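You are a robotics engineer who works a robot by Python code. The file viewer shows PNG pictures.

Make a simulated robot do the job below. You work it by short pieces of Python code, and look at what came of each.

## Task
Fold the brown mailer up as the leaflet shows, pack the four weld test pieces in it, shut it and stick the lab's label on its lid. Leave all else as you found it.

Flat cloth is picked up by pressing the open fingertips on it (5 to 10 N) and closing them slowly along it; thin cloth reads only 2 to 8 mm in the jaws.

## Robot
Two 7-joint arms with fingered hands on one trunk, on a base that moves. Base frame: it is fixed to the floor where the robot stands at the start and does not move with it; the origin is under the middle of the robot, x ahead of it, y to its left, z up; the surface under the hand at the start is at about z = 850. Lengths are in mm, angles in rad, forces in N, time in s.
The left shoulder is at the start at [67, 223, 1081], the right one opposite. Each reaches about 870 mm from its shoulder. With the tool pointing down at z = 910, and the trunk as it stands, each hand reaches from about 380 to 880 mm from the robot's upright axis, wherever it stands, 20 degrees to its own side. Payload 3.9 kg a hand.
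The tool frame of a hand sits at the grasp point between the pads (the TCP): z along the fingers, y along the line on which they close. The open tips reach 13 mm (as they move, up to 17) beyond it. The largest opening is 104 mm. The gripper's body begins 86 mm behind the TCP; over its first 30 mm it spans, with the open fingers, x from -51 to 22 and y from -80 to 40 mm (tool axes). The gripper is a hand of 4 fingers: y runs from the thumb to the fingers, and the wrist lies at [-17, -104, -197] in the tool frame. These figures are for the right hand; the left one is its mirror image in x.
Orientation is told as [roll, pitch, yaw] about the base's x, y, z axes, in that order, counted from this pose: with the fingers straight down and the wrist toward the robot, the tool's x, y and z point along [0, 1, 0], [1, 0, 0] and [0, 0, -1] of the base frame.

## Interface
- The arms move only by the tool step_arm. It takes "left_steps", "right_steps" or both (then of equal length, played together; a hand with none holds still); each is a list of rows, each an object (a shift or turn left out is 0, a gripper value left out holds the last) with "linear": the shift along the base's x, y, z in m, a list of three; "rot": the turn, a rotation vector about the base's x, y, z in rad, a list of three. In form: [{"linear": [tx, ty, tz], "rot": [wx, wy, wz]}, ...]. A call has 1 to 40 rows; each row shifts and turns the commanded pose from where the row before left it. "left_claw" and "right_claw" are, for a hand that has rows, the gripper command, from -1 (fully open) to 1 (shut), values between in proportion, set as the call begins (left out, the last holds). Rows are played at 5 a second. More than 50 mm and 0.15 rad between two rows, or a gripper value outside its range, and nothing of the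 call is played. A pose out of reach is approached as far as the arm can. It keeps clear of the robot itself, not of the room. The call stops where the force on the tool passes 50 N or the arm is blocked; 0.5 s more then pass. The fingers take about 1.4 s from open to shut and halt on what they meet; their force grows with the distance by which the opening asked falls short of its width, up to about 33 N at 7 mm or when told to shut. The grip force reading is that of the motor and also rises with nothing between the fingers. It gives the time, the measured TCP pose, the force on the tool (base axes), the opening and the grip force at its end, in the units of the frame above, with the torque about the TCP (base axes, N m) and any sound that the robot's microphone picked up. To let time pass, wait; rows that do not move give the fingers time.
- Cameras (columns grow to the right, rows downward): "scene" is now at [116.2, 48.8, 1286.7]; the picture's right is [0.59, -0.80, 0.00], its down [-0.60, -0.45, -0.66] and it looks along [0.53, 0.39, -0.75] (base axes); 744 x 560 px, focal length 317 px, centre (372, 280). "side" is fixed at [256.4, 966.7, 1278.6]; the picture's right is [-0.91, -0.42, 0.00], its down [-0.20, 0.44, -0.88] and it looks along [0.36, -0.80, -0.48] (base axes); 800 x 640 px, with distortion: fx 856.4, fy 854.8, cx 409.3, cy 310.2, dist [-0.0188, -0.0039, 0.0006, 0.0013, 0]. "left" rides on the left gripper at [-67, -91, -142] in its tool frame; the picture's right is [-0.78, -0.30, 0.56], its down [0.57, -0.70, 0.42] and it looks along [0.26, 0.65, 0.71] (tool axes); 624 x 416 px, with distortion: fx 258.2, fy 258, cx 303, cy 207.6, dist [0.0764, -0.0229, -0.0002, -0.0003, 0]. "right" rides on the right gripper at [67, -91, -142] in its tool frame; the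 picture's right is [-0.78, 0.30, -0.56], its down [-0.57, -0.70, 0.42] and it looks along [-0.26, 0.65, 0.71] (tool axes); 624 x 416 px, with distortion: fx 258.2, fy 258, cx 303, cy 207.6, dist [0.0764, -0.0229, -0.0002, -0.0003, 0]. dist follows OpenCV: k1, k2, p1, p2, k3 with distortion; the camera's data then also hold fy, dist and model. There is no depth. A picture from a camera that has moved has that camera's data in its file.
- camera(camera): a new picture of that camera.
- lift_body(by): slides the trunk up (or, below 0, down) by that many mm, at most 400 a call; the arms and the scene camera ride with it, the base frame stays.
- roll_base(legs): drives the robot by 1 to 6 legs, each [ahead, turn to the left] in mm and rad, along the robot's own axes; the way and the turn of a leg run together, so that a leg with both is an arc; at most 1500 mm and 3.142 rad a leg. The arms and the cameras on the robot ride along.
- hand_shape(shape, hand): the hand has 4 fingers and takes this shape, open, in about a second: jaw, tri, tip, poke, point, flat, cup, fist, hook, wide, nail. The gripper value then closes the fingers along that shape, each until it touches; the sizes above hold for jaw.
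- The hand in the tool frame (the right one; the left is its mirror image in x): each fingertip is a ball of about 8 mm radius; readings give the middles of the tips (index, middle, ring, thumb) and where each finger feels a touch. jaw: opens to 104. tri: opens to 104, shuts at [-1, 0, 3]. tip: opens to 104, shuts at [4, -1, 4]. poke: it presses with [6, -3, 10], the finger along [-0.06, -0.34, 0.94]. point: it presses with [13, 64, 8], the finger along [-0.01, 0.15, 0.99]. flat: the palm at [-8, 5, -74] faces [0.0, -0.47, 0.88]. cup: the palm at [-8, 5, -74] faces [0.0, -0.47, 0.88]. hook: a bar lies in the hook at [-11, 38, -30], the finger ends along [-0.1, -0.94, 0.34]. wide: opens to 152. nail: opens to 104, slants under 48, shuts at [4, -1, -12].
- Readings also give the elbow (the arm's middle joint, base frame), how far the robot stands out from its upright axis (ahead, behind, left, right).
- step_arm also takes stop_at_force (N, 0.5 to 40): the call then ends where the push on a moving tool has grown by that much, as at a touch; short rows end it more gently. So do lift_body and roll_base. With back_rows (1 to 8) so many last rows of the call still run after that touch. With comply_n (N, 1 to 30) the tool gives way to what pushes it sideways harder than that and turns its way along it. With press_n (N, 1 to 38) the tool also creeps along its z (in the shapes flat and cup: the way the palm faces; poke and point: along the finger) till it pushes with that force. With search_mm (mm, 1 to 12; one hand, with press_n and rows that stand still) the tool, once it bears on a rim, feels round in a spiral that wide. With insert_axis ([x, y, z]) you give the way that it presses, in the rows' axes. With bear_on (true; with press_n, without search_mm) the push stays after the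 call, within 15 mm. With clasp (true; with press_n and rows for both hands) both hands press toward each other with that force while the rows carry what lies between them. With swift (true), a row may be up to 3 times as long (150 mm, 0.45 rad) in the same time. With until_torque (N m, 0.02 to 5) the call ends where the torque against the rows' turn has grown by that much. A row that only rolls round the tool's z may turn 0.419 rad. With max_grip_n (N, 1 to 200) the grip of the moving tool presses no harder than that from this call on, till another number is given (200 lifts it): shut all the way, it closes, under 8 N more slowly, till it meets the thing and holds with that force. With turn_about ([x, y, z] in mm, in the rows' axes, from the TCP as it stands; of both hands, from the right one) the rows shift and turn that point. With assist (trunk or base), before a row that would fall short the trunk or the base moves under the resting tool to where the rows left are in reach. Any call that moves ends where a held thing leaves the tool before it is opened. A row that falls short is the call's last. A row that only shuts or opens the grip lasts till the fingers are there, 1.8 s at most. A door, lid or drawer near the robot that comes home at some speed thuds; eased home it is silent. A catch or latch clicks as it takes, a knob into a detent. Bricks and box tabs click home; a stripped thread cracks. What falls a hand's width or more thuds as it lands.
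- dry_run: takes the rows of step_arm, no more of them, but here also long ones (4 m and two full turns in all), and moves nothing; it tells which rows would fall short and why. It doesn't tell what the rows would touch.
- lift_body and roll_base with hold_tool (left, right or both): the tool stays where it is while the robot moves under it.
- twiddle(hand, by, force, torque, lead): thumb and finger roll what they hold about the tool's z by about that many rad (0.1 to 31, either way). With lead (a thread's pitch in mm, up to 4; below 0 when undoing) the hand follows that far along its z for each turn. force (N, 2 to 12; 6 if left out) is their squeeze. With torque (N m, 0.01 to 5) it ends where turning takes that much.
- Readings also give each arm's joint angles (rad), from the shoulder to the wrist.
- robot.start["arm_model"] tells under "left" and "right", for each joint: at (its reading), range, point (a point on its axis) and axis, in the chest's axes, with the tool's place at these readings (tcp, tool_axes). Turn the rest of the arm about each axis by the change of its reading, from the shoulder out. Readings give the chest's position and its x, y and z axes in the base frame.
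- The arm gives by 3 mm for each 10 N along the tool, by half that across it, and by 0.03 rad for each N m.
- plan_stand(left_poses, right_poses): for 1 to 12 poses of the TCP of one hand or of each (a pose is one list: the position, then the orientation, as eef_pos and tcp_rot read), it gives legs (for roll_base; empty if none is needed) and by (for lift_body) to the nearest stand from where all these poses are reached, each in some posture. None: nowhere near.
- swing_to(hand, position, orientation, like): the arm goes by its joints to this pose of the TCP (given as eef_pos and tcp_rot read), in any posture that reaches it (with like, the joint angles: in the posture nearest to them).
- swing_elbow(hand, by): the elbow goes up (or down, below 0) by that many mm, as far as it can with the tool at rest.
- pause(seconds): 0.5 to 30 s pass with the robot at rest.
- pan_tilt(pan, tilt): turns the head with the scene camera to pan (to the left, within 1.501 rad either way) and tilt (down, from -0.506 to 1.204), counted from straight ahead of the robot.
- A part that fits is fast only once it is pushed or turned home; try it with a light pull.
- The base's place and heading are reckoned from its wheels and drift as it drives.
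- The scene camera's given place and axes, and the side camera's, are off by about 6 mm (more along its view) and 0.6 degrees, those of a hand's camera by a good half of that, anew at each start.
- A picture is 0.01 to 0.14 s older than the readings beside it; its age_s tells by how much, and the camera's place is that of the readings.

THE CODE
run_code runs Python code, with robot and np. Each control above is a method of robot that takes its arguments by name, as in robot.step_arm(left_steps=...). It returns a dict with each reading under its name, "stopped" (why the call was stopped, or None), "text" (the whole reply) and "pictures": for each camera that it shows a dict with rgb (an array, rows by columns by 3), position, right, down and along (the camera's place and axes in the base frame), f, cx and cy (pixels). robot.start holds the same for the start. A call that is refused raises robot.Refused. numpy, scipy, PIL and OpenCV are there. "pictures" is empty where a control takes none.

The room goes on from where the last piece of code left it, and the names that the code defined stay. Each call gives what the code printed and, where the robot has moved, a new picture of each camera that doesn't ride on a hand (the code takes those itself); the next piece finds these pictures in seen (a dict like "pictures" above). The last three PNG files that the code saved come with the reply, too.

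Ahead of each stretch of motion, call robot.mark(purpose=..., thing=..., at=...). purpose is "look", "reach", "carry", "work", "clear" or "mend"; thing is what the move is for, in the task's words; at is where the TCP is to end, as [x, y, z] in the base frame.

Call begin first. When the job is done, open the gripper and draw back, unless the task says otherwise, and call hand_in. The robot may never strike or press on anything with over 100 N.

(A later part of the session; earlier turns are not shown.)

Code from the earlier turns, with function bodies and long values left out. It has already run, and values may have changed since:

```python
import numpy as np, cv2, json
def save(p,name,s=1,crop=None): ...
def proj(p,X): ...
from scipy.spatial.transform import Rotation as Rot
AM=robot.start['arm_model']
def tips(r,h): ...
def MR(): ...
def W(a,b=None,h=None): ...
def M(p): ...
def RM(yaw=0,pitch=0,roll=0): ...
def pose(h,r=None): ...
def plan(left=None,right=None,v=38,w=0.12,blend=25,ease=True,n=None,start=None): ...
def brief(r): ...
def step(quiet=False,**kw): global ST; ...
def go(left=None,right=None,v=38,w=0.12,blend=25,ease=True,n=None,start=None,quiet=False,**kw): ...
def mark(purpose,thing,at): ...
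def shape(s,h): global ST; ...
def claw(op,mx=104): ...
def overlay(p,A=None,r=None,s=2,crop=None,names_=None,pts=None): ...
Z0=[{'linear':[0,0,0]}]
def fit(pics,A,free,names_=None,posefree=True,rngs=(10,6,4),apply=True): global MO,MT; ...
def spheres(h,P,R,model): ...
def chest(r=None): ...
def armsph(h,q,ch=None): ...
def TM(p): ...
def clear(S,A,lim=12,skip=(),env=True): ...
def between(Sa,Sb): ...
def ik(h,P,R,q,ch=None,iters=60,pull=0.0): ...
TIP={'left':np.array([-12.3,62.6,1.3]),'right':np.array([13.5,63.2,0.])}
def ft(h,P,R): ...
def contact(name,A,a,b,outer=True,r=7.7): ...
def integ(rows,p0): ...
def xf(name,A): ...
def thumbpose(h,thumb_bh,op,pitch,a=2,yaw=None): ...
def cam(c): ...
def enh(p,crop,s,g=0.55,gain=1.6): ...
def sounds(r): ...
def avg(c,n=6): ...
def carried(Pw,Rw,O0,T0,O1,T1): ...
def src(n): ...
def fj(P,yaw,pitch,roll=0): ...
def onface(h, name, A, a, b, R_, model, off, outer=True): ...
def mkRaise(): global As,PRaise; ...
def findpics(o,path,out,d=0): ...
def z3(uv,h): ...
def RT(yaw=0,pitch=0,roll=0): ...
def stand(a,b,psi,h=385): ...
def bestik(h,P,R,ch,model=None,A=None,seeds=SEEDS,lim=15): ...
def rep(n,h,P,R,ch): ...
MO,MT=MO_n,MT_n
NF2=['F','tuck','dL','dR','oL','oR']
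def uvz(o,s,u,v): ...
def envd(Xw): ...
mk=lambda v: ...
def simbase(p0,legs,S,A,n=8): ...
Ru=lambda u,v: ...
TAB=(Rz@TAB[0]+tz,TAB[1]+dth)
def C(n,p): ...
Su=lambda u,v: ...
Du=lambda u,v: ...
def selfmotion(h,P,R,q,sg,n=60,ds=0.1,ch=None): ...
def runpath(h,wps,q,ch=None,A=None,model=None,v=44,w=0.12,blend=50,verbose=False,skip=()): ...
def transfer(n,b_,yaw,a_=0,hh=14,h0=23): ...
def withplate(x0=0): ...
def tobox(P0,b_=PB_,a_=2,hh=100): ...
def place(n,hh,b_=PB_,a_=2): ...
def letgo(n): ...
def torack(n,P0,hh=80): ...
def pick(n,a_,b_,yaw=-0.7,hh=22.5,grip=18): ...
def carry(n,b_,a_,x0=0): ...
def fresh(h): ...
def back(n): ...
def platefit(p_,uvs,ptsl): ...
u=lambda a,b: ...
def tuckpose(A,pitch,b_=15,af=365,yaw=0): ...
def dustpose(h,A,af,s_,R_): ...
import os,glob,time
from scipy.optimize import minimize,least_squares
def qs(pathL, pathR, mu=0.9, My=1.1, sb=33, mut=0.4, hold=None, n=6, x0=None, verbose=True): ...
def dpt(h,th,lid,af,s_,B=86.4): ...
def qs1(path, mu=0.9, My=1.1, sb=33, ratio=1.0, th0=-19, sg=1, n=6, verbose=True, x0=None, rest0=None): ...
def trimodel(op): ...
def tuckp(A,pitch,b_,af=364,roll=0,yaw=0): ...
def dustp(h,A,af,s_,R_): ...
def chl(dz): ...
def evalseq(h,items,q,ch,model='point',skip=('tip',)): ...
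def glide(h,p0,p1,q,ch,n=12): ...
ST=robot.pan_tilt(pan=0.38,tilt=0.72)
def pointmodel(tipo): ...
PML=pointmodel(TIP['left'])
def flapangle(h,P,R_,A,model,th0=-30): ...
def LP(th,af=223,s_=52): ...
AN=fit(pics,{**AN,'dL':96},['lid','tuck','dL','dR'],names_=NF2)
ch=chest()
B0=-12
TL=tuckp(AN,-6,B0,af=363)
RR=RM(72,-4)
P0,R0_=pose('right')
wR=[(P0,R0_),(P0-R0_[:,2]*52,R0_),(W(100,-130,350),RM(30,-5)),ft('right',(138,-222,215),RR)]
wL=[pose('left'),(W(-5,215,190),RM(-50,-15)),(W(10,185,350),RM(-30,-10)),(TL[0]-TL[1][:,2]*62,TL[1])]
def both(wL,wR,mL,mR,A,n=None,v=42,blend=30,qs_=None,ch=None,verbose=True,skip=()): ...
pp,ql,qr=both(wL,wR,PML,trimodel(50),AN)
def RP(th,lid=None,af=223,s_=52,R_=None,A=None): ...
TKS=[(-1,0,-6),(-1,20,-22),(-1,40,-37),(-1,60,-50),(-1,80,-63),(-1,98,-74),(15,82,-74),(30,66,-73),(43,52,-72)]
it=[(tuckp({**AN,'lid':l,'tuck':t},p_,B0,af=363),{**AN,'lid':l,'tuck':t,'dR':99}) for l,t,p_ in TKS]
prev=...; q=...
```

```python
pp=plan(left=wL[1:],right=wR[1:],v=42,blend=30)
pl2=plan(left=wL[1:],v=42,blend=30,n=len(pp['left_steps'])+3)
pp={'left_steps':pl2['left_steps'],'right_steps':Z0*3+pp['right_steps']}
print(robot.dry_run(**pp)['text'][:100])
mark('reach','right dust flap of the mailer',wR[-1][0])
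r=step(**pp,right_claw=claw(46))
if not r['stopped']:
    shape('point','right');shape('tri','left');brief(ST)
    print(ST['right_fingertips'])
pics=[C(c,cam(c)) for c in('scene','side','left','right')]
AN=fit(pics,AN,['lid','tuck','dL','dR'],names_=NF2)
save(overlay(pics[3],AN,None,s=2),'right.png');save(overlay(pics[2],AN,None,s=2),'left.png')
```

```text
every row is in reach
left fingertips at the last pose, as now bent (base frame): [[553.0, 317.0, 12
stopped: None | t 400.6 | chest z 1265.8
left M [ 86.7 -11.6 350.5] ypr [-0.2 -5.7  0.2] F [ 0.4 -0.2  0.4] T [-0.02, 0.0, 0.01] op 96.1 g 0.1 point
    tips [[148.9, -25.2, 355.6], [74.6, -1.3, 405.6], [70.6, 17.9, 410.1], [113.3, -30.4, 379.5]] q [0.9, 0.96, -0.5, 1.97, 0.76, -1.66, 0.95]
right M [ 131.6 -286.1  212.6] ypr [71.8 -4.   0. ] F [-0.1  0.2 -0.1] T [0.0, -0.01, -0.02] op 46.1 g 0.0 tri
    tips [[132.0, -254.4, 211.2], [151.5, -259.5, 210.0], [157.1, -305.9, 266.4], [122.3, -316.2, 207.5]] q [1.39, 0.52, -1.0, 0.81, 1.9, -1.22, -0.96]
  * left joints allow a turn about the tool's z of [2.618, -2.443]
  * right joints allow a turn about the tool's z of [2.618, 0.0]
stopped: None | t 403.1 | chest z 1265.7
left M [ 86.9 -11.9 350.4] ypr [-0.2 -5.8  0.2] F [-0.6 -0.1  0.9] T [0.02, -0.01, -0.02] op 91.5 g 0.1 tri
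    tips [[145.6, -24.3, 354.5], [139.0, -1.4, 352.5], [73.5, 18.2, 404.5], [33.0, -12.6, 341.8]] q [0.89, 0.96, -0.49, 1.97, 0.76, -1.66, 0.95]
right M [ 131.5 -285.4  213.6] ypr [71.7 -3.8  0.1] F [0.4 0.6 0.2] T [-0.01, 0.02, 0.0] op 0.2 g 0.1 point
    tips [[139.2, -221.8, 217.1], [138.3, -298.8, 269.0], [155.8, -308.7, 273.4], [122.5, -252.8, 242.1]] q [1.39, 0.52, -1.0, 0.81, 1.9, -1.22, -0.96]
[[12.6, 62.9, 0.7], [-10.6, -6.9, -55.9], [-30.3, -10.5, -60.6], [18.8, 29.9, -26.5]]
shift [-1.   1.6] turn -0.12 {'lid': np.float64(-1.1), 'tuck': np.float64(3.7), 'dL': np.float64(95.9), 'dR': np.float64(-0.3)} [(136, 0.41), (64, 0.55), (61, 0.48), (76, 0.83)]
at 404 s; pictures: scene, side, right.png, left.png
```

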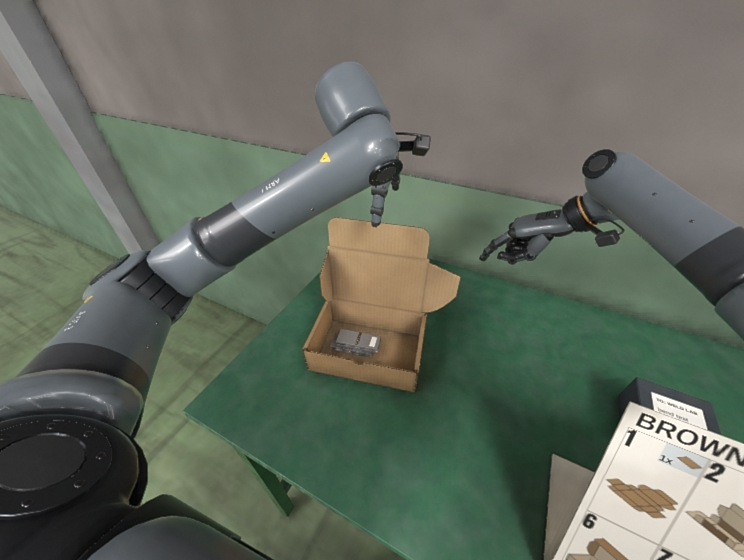

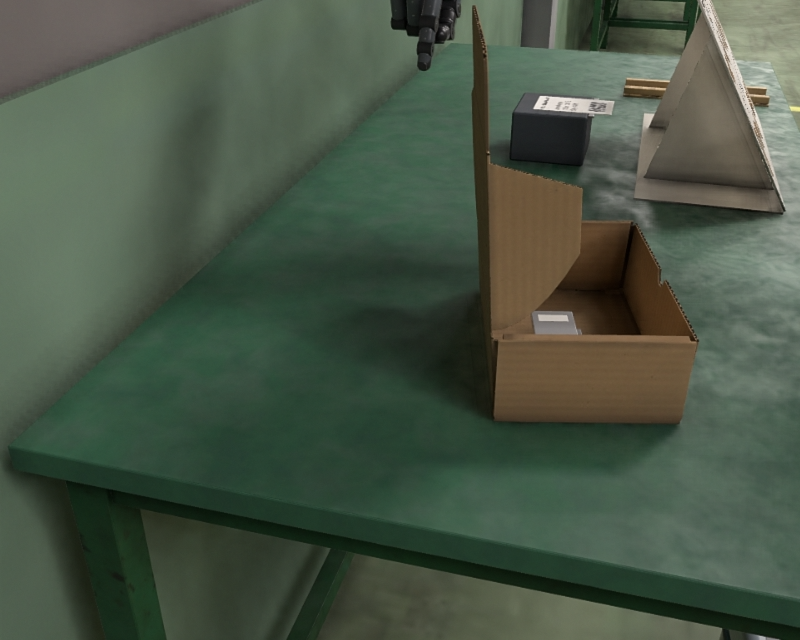

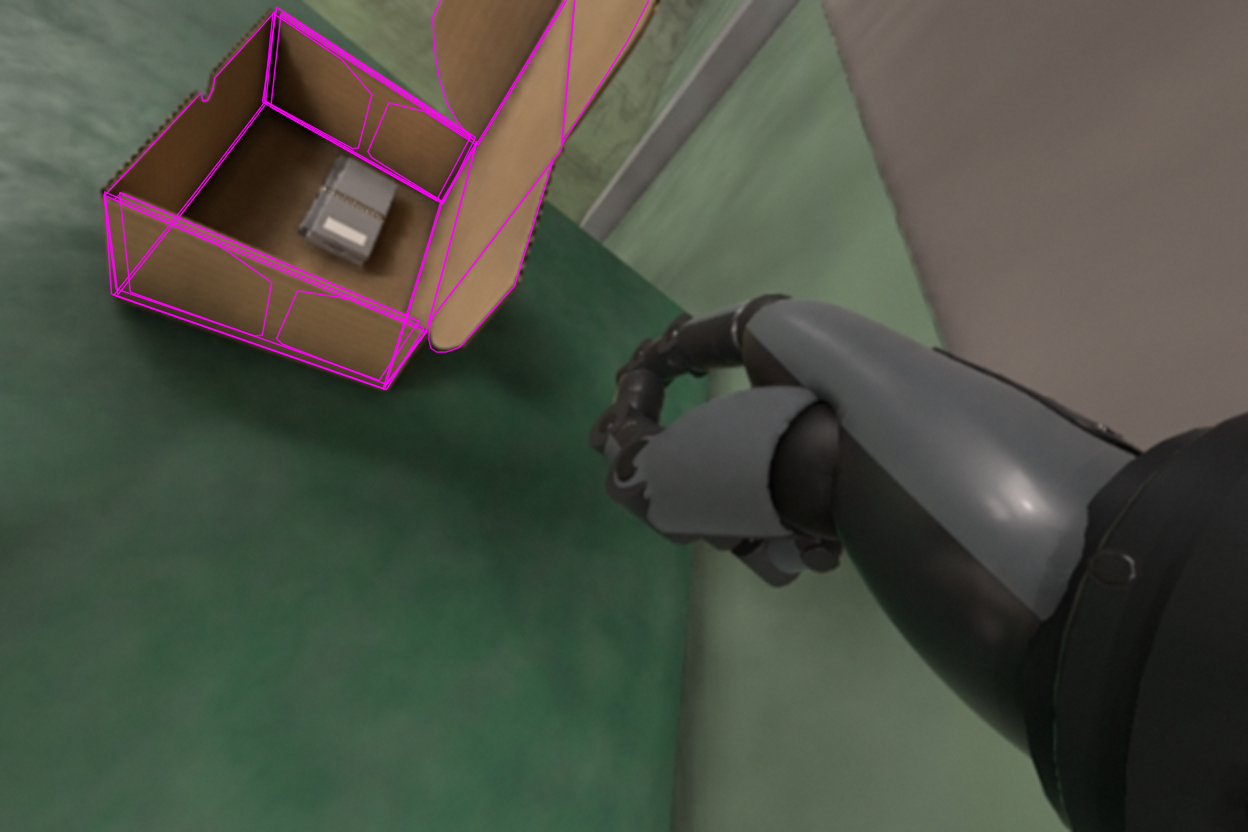

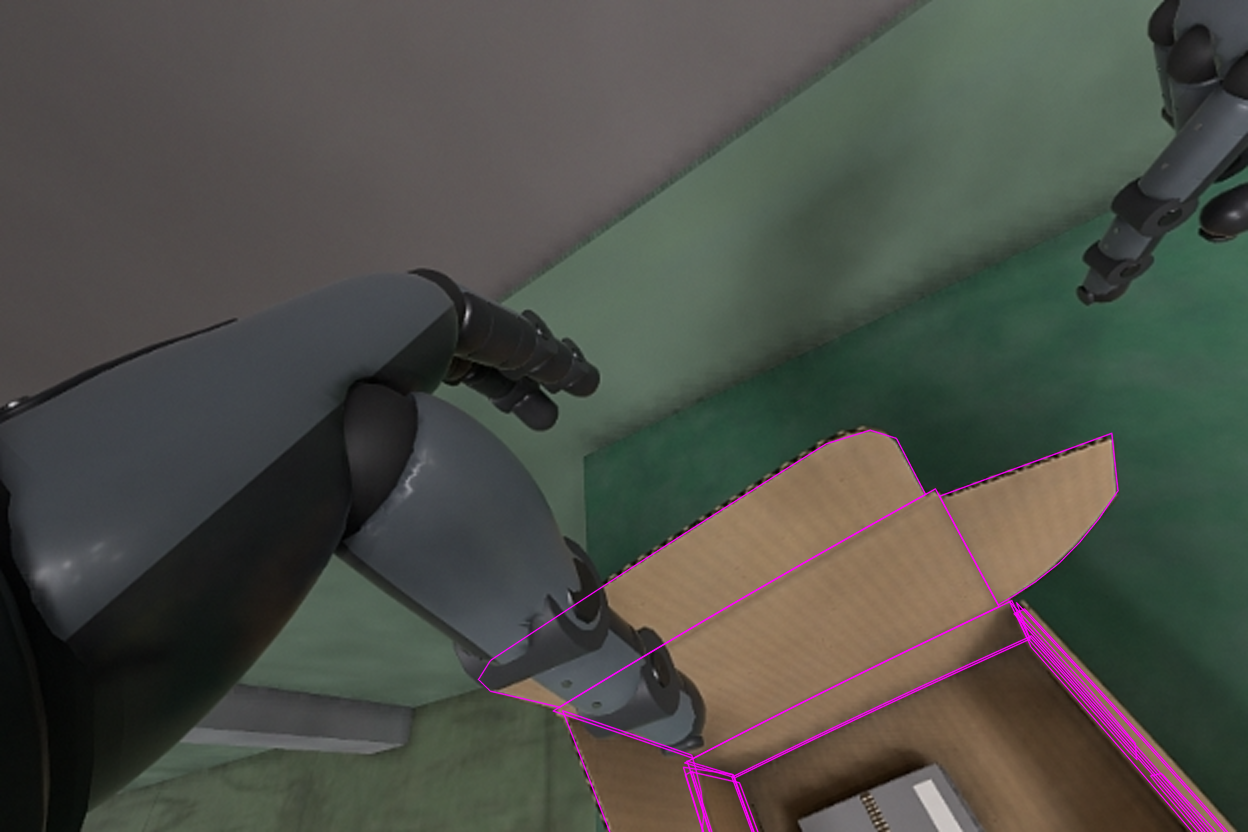

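```python
TIP['right']=np.array(ST['right_fingertips'][0]);PMR=pointmodel(TIP['right'])
TL=tuckp(AN,-5,B0,af=363);print(M(TL[0]).round())
wL=[pose('left'),TL];wR=[pose('right'),ft('right',(134,-190,165),RR),ft('right',(122,-168,150),RR)]
pp,ql,qr=both(wL,wR,trimodel(50),PMR,AN,n=6,blend=15)
mark('reach','tuck flap of the mailer',TL[0])
r=step(**pp,left_claw=claw(40))
print([(k,v) for k,v in r.items() if 'touch' in k])
if not r['stopped'] and not any(r.get('left_touch') or []):
    mark('work','tuck flap of the mailer',TL[0])
    r=step(left_steps=Z0*1,left_claw=1,max_grip_n=16)
pics=[C(c,cam(c)) for c in('scene','side','left','right')]
AN=fit(pics,AN,['lid','tuck','dL','dR'],names_=NF2)
save(overlay(pics[3],AN,None,s=2),'right.png');save(overlay(pics[2],AN,None,s=2),'left.png')
```

```text
[ 94. -12. 290.]
0 0 0 [0.36, 0.77] (211, 'index', 'index') [] [('tip', 'dR', 53), ('index', 'dR', 56)]
1 0 0 [0.38, 0.79] (204, 'index', 'index') [('index', 'tuck', 33)] [('index', 'dR', 46), ('tip', 'dR', 46)]
2 0 1 [0.4, 0.8] (196, 'index', 'index') [('middle', 'tuck', 25)] [('index', 'dR', 38), ('tip', 'dR', 40)]
3 0 1 [0.43, 0.83] (187, 'index', 'index') [('index', 'tuck', 22)] [('index', 'dR', 29), ('thumb', 'dR', 33)]
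4 0 0 [0.45, 0.87] (176, 'index', 'index') [('ring', 'tuck', 21)] [('index', 'dR', 19), ('thumb', 'dR', 20)]
5 0 0 [0.46, 0.88] (169, 'index', 'index') [('ring', 'tuck', 15)] [('thumb', 'dR', 13), ('index', 'dR', 14)]
stopped: None | t 406.3 | chest z 1270.1
left M [ 94.7 -12.6 292.3] ypr [ 0.2 -4.9  0.1] F [ 0.4  0.6 -0.5] T [-0.02, 0.03, 0.01] op 39.6 g 0.1 tri
    tips [[123.0, -21.5, 290.3], [123.0, -1.3, 291.5], [83.7, 17.5, 345.6], [65.9, -12.1, 286.7]] q [0.78, 0.94, -0.54, 1.96, 0.67, -1.55, 0.97]
right M [ 113.7 -234.   144.1] ypr [72.2 -4.4  0.3] F [-1.2 -0.5  0.1] T [-0.03, 0.0, -0.02] op 0.2 g 0.1 point
    tips [[121.0, -170.4, 148.3], [120.7, -248.0, 199.3], [138.3, -257.8, 203.6], [104.5, -201.9, 173.0]] q [1.27, 0.48, -1.06, 0.96, 1.84, -1.05, -0.88]
  * left joints allow a turn about the tool's z of [2.618, -2.618]
  * right joints allow a turn about the tool's z of [2.618, -0.175]
[]
stopped: None | t 408.2 | chest z 1270.1
left M [ 95.5 -14.  291.4] ypr [ 0.2 -4.9  0.1] F [-0.  -0.3 -0.2] T [0.01, -0.04, -0.05] op 1.2 g 15.9 tri
    tips [[101.7, -20.6, 288.9], [100.5, -3.4, 288.1], [84.4, 15.5, 345.5], [85.5, -14.2, 288.2]] q [0.78, 0.94, -0.55, 1.96, 0.67, -1.55, 0.97]
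right M [ 113.9 -234.   143.9] ypr [72.2 -4.4  0.3] F [-0.4  1.1  1. ] T [0.03, 0.01, 0.04] op 0.2 g 0.1 point
    tips [[121.1, -170.4, 148.1], [120.8, -248.0, 199.1], [138.4, -257.7, 203.4], [104.6, -201.8, 172.8]] q [1.27, 0.48, -1.06, 0.96, 1.84, -1.05, -0.88]
  * left_mean force [0.14, -0.08, 0.04]
  * left_touch [[-7.5, -0.9, 2.2], [11.3, -1.6, 2.9], None, [0.6, -3.9, 2.6]]
  * right_mean force [-0.1, 0.05, -0.23]
  * left joints allow a turn about the tool's z of [2.618, -2.618]
shift [ 0.1 -0.1] turn 0.08 {'lid': np.float64(-0.6), 'tuck': np.float64(4.4), 'dL': np.float64(96.0), 'dR': np.float64(0.0)} [(119, 0.34), (76, 0.73), (40, 0.68), (66, 0.8)]
at 408 s; pictures: scene, side, right.png, left.png
```

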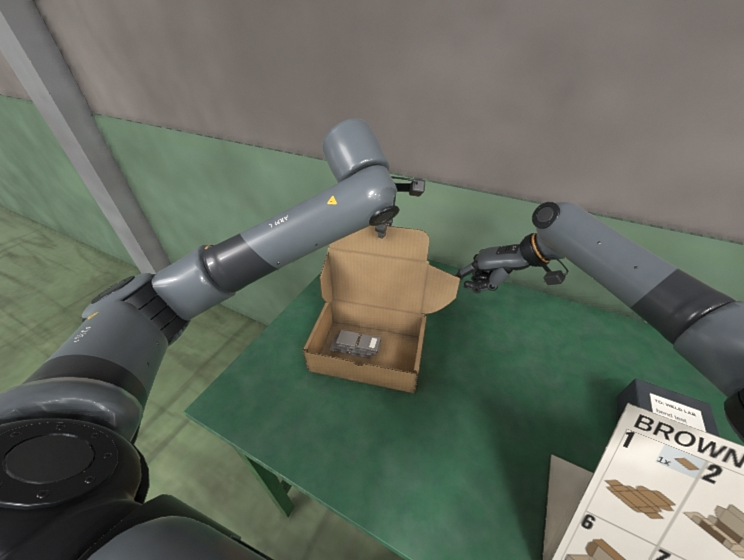

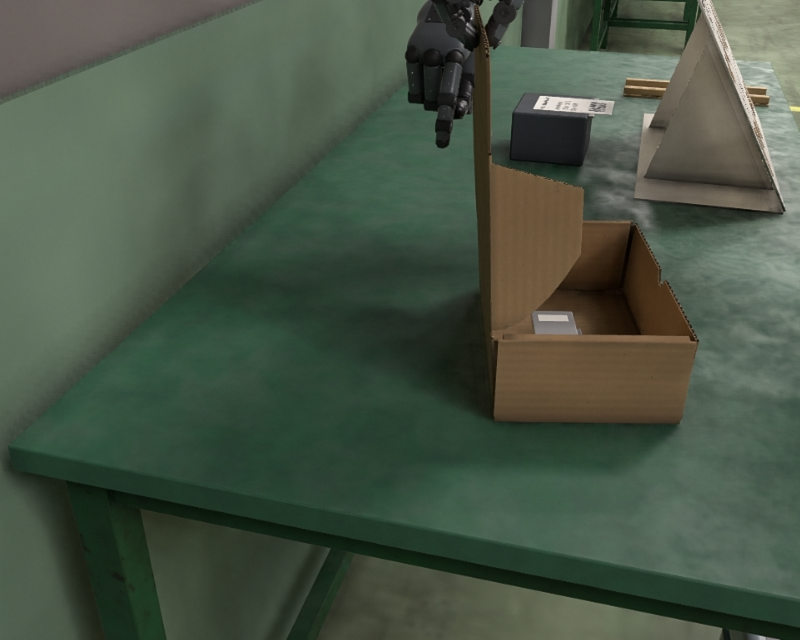

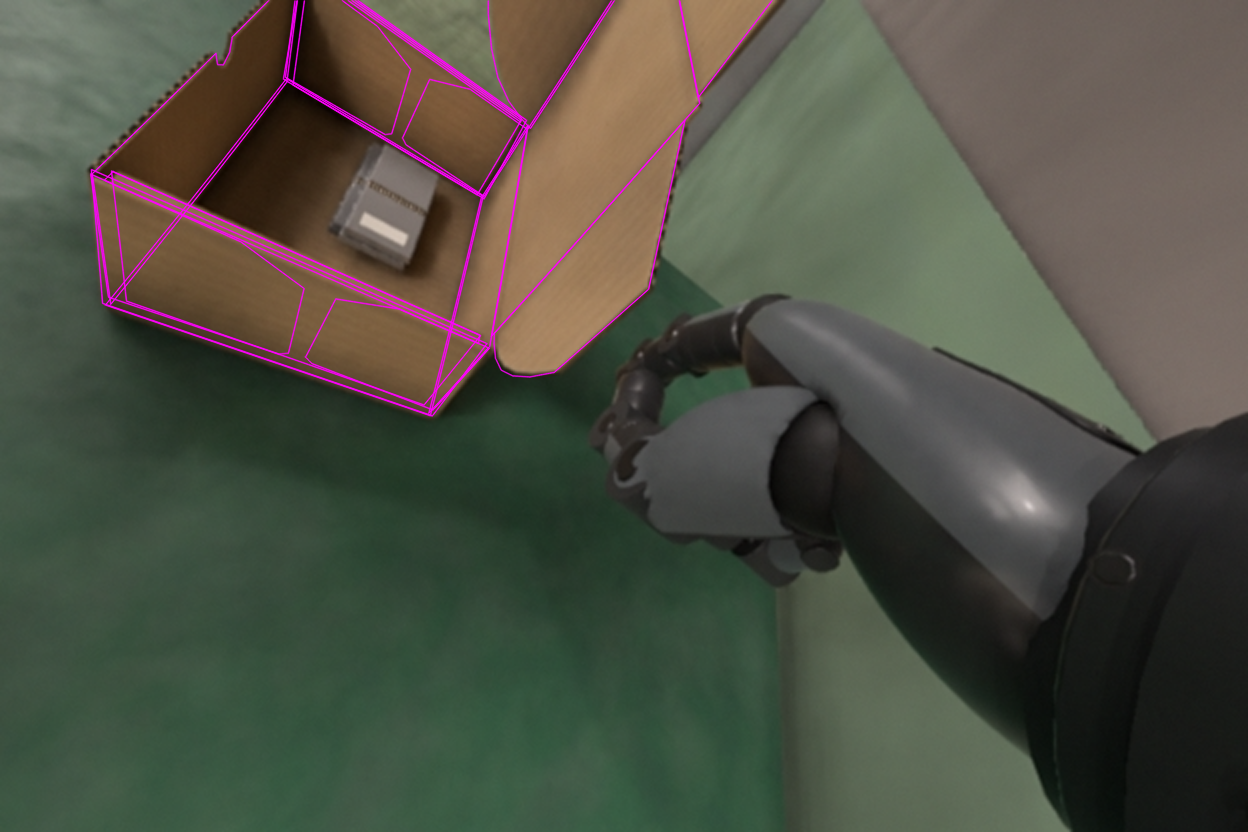

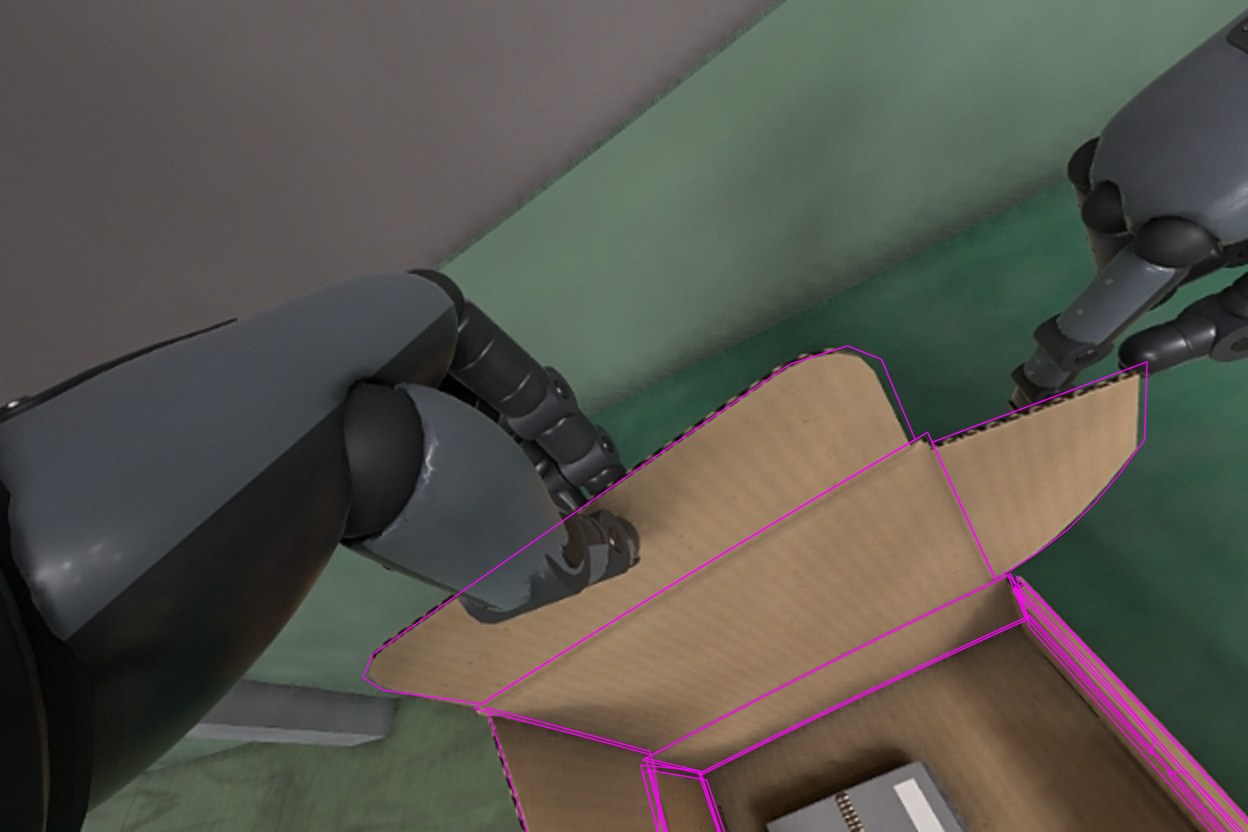

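```python
RR2=RM(72,4)
def RPf(th,lid=None,af=226,s_=53):
    f=np.clip((th-30)/70,0,1);R_=Rot.from_rotvec(Rot.from_matrix(RR2@RR.T).as_rotvec()*f*.6).as_matrix()@RR
    return RP(th,lid,af,s_,R_)
wR=[RPf(-6,s_=55),RPf(15,s_=55),RPf(40,s_=54),RPf(62),RPf(82),RPf(101)]
for P_ in wR: print(M(P_[0]+P_[1]@TIP['right']).round(),flapangle('right',*P_,AN,PMR))
print(robot.dry_run(**plan(right=wR,v=18,blend=10))['text'][:22])
mark('work','right dust flap of the mailer',wR[-1][0])
r=go(right=wR,v=18,blend=10)
time.sleep(.3)
pics=[C(c,cam(c)) for c in('scene','side','left','right')]
fa=flapangle('right',*pose('right'),AN,PMR);print(fa)
AN=fit(pics,{**AN,'dR':fa[0]},['lid','tuck','dL','dR'],names_=NF2)
save(overlay(pics[3],AN,None,s=2),'right.png');save(overlay(pics[2],AN,None,s=2),'left.png')
```

```text
[ 101. -165.  149.] (np.float64(5.0), np.str_('index'), [277.0, -185.0])
[  81. -166.  151.] (np.float64(20.0), np.str_('index'), [266.0, -180.0])
[  59. -158.  152.] (np.float64(40.0), np.str_('index'), [242.0, -169.0])
[  44. -144.  153.] (np.float64(62.0), np.str_('tip'), [226.0, -164.0])
[  36. -127.  154.] (np.float64(82.0), np.str_('tip'), [226.0, -164.0])
[  33. -109.  154.] (np.float64(101.0), np.str_('tip'), [226.0, -164.0])
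every row is in reach

stopped: None | t 410.5 | chest z 1268.0
left M [ 95.5 -10.7 289.4] ypr [-0.1 -4.8  0.1] F [-3.   2.   0.5] T [-0.03, 0.02, -0.2] op 0.0 g 16.0 tri
    tips [[98.4, -17.3, 287.4], [104.4, 0.2, 283.8], [86.4, 18.4, 353.7], [84.4, -8.8, 285.6]] q [0.78, 0.95, -0.54, 1.96, 0.68, -1.55, 0.96]
right M [  26.8 -172.4  155.7] ypr [72.   0.8 -0.1] F [ 1.  -3.8 -0.4] T [0.01, 0.05, -0.07] op 96.2 g 0.0 point
    tips [[33.7, -110.7, 154.2], [34.9, -181.5, 211.8], [52.5, -190.9, 216.5], [18.2, -137.8, 181.8]] q [1.3, 0.68, -1.26, 1.54, 1.66, -0.9, -0.38]
  * left_touch [[-5.2, -2.7, 0.1], [13.6, 2.9, 4.1], None, [-0.3, -5.9, 4.9]]
  * right_touch [[21.4, 55.3, -42.3], None, None, None]
  * right joints allow a turn about the tool's z of [2.967, -1.047]
(np.float64(101.0), np.str_('tip'), [226.0, -163.0])
shift [-1.2  8.4] turn -5.63 {'lid': np.float64(-8.1), 'tuck': np.float64(27.1), 'dL': np.float64(66.9), 'dR': np.float64(101.0)} [(28, 0.79), (25, 0.94), (8, 0.7), (9, 0.44)]
at 411 s; pictures: scene, side, right.png, left.png
```

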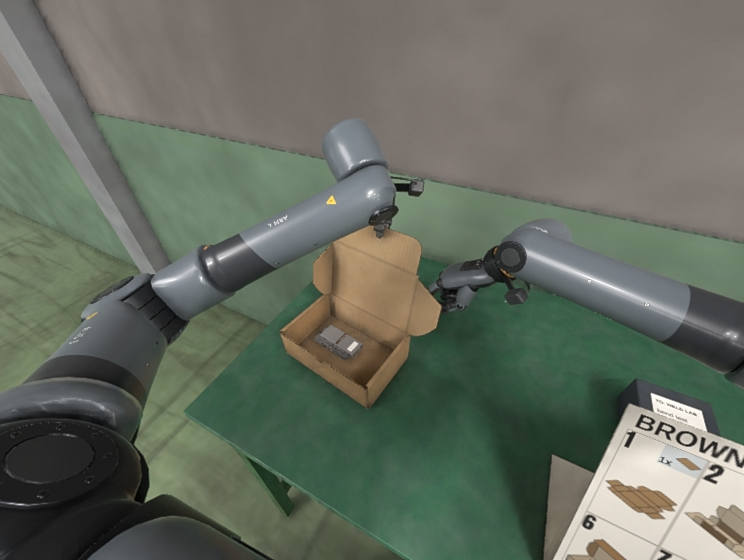

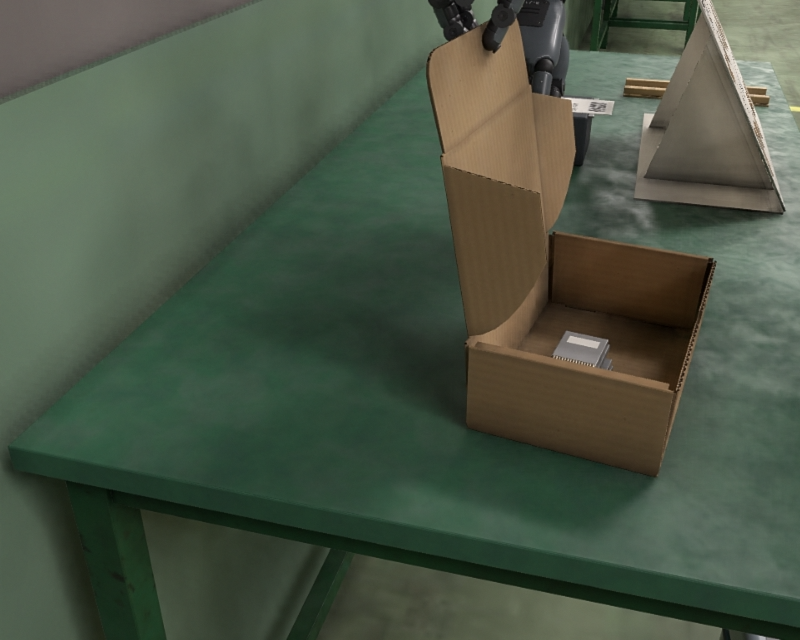

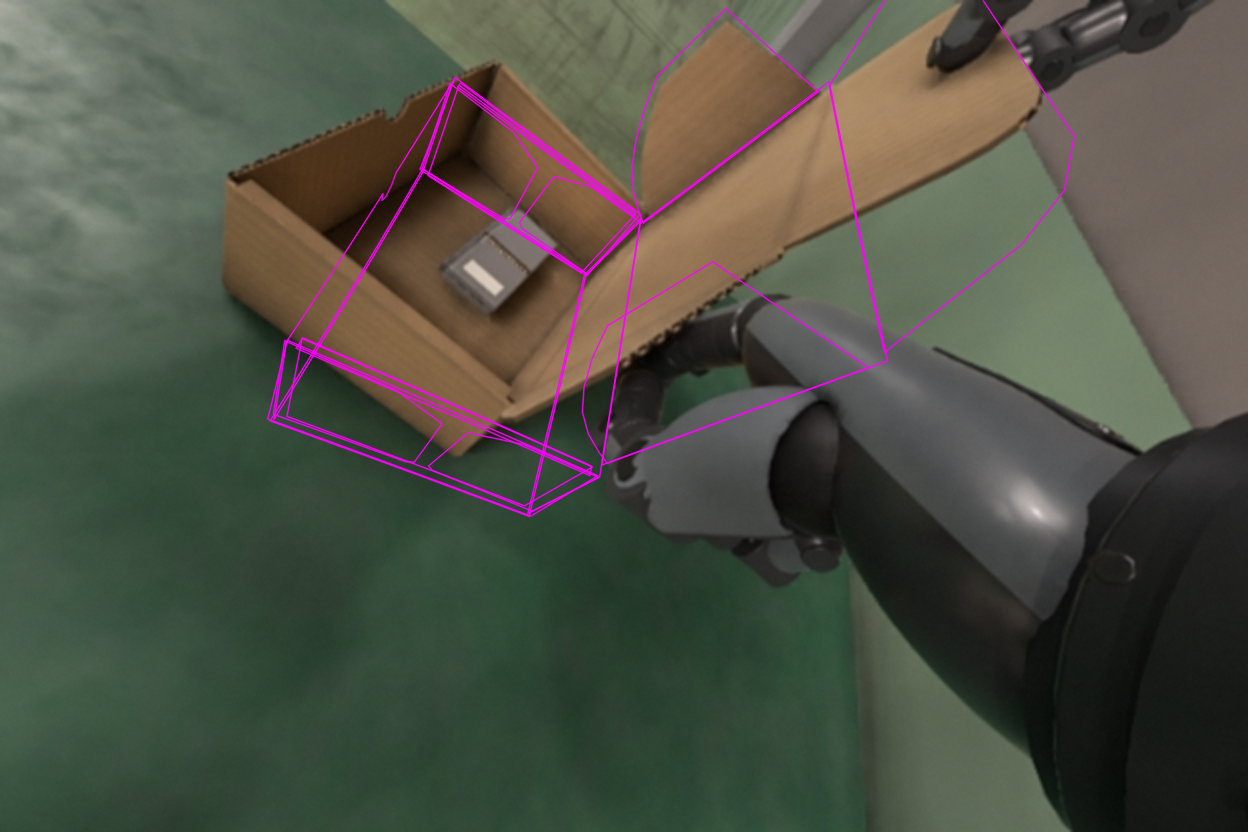

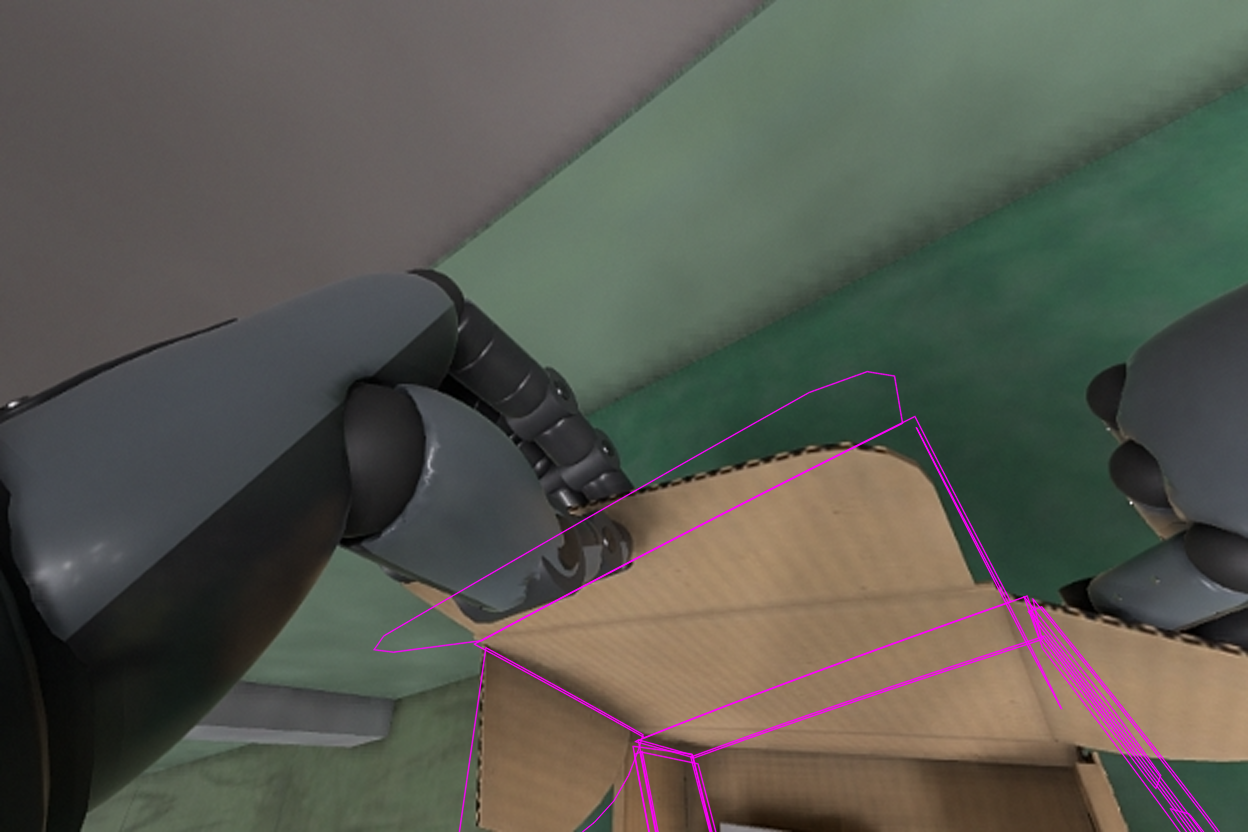

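```python
pics=[C(c,cam(c)) for c in('scene','side','left','right')]
obs=[((75,121.5,0),(467,425)),((-76,121.5,0),(659,470)),((-80,119,78),(675,393)),((-80,-119,78),(715,259))]
def rs(x):
    Rz=Rot.from_euler('z',x[2]).as_matrix();return np.concatenate([proj(pics[1],np.r_[x[:2],MO[2]]+Rz@np.array(P,float))[0]-uv for P,uv in obs])
s_=least_squares(rs,np.r_[MO[:2],MT-.3]);print(s_.x,s_.fun.round(1))
MOold,MTold=MO.copy(),MT
MO=np.r_[s_.x[:2],MO[2]];MT=s_.x[2]
print('pinch',M(pose('left')[0]).round(),'rtip',M(tips(ST,'right')[0]).round())
best=None
for l,t,d in((-4,0,20),(-6,8,20),(0,-5,15),(-3,0,30)):
    A_=fit(pics,{**AN,'lid':l,'tuck':t,'dL':96,'dR':d},['lid','tuck','dL','dR'],names_=NF2,rngs=(14,10,6,4),apply=False)
AN=fit(pics,A_,['lid','tuck','dL','dR'],names_=NF2)
print(TM(MO).round(1),np.degrees(MT-TAB[1]))
save(overlay(pics[3],AN,None,s=2),'right.png');save(overlay(pics[2],AN,None,s=2),'left.png');save(overlay(pics[1],AN,None,s=2.2,crop=(380,0,800,500)),'side.png')
```

```text
[368.9 311.9   0. ] [ 2.9  1.  -3.9  3.6  1.4 -4.2 -0.3  0.2]
pinch [125.  -8. 289.] rtip [ 106. -124.  154.]
shift [-1.3  4.6] turn -0.16 {'lid': np.float64(-7.4), 'tuck': np.float64(-0.4), 'dL': np.float64(97.6), 'dR': np.float64(14.9)} [(112, 0.5), (66, 0.75), (42, 0.44), (83, 0.85)]
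shift [-1.2  4.6] turn -0.15 {'lid': np.float64(-7.3), 'tuck': np.float64(-0.4), 'dL': np.float64(97.6), 'dR': np.float64(15.0)} [(112, 0.49), (66, 0.72), (42, 0.43), (82, 0.87)]
shift [-1.   4.5] turn -0.11 {'lid': np.float64(-7.3), 'tuck': np.float64(-0.4), 'dL': np.float64(97.6), 'dR': np.float64(15.1)} [(112, 0.49), (66, 0.68), (44, 0.42), (73, 0.74)]
shift [-1.3  4.6] turn -0.17 {'lid': np.float64(-7.4), 'tuck': np.float64(-0.3), 'dL': np.float64(97.7), 'dR': np.float64(14.9)} [(111, 0.5), (67, 0.79), (42, 0.41), (83, 0.86)]
shift [-1.3  4.6] turn -0.17 {'lid': np.float64(-7.4), 'tuck': np.float64(-0.4), 'dL': np.float64(97.7), 'dR': np.float64(14.9)} [(112, 0.5), (66, 0.74), (42, 0.45), (83, 0.84)]
[-71.3  36.2   0. ] -9.416862074090062
at 411 s; pictures: right.png, left.png, side.png
```

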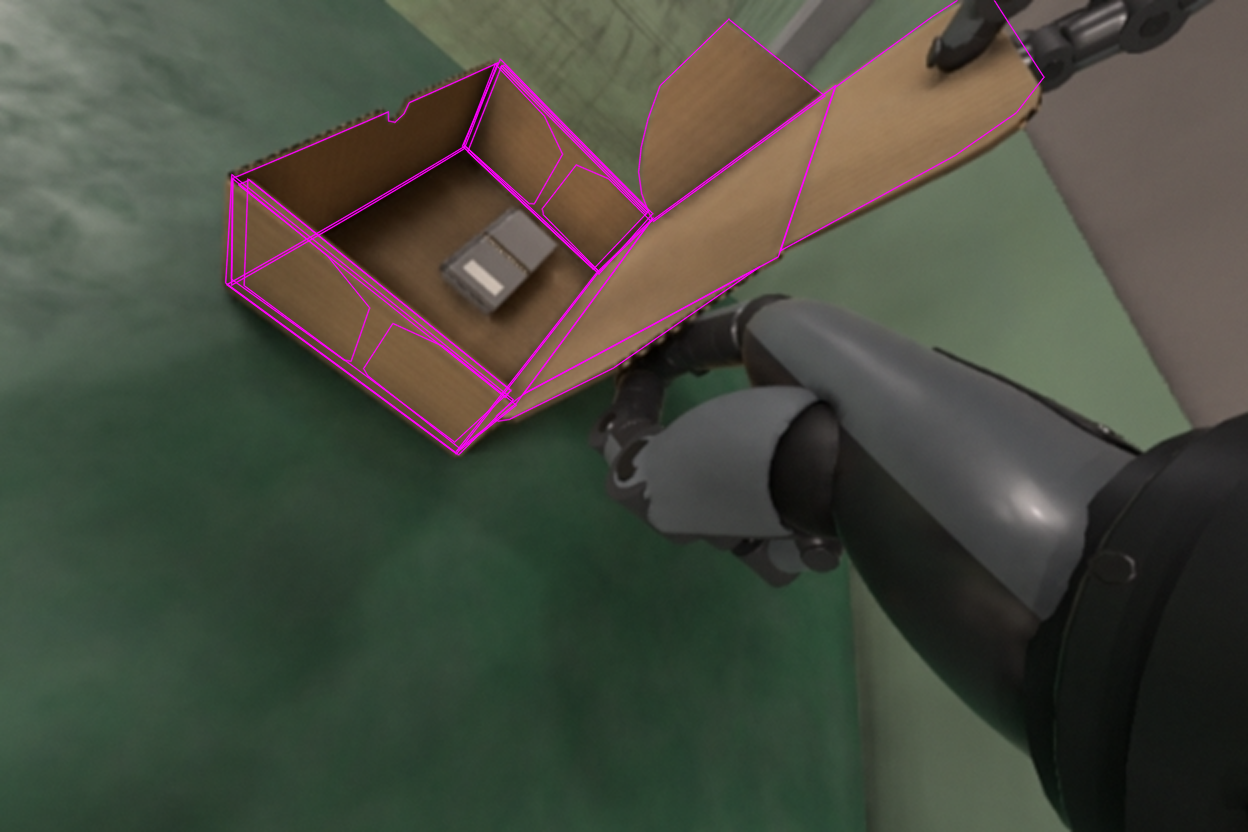

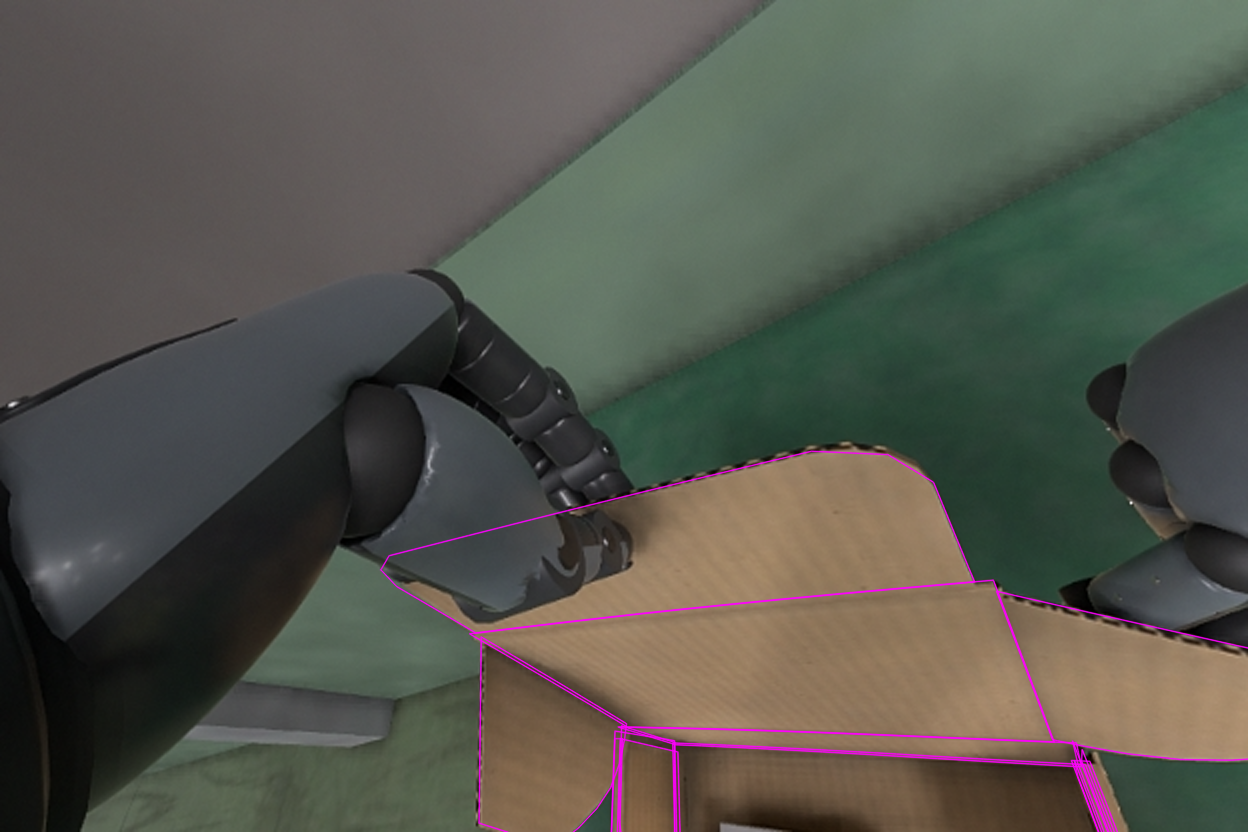

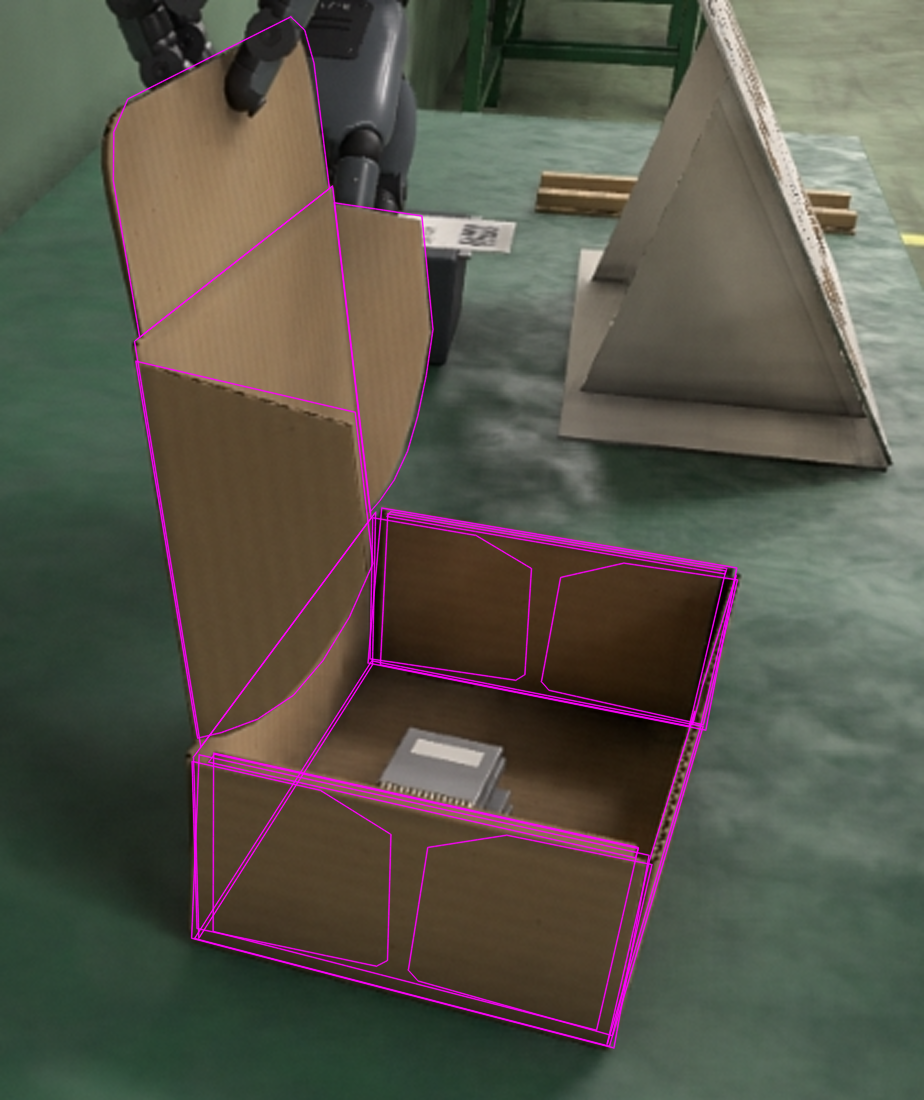

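```python
ST=robot.pause(seconds=1.0);brief(ST)
for h in('left','right'):
    P_,R_=pose(h);print(h,'F',(np.array(ST[h+'_mean force'])@MR()).round(2),'T',(np.array(ST[h+'_torque'])@MR()).round(2))
    for t_ in ST.get(h+'_touch') or []:
        if t_ is not None:
            X=M(P_+R_@np.array(t_));n='dR' if h=='right' else 'tuck';Rp,tt=xf(n,AN);print('   ',X.round(1),((X-tt)@Rp).round(1))
print(M(MOold).round(1),np.degrees(MTold-MT))
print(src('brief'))
```

```text
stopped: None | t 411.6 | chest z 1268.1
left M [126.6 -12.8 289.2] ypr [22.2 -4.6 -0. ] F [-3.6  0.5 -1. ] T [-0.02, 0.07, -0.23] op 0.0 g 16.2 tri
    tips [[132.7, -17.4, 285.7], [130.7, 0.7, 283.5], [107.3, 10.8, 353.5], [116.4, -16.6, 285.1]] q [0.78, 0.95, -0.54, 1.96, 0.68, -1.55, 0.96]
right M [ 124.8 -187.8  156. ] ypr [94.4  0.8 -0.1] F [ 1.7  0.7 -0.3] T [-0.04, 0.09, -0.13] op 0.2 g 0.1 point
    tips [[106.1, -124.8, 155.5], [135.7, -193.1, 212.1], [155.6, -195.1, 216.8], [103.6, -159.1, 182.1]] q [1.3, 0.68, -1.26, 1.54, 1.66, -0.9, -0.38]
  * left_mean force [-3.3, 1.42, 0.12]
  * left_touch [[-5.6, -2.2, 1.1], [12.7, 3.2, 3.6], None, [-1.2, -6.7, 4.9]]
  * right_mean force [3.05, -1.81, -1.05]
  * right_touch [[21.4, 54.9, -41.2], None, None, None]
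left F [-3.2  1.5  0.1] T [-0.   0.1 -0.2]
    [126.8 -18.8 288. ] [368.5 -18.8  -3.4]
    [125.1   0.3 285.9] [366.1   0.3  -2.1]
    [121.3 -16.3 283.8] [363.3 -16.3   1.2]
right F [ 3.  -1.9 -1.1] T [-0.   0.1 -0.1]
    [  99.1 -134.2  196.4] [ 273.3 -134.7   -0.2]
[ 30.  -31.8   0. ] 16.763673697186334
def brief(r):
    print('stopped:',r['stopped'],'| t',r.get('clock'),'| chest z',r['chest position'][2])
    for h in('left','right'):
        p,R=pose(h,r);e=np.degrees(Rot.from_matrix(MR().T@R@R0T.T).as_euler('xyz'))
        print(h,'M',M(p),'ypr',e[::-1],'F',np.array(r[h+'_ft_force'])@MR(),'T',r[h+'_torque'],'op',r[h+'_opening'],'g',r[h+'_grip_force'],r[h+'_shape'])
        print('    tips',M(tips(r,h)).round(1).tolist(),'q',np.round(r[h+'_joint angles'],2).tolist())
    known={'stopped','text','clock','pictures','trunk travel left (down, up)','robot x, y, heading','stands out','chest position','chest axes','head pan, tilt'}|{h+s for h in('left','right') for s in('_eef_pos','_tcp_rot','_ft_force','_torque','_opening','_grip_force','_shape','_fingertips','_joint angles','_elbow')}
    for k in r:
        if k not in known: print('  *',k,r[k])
at 412 s; pictures: scene, side
```

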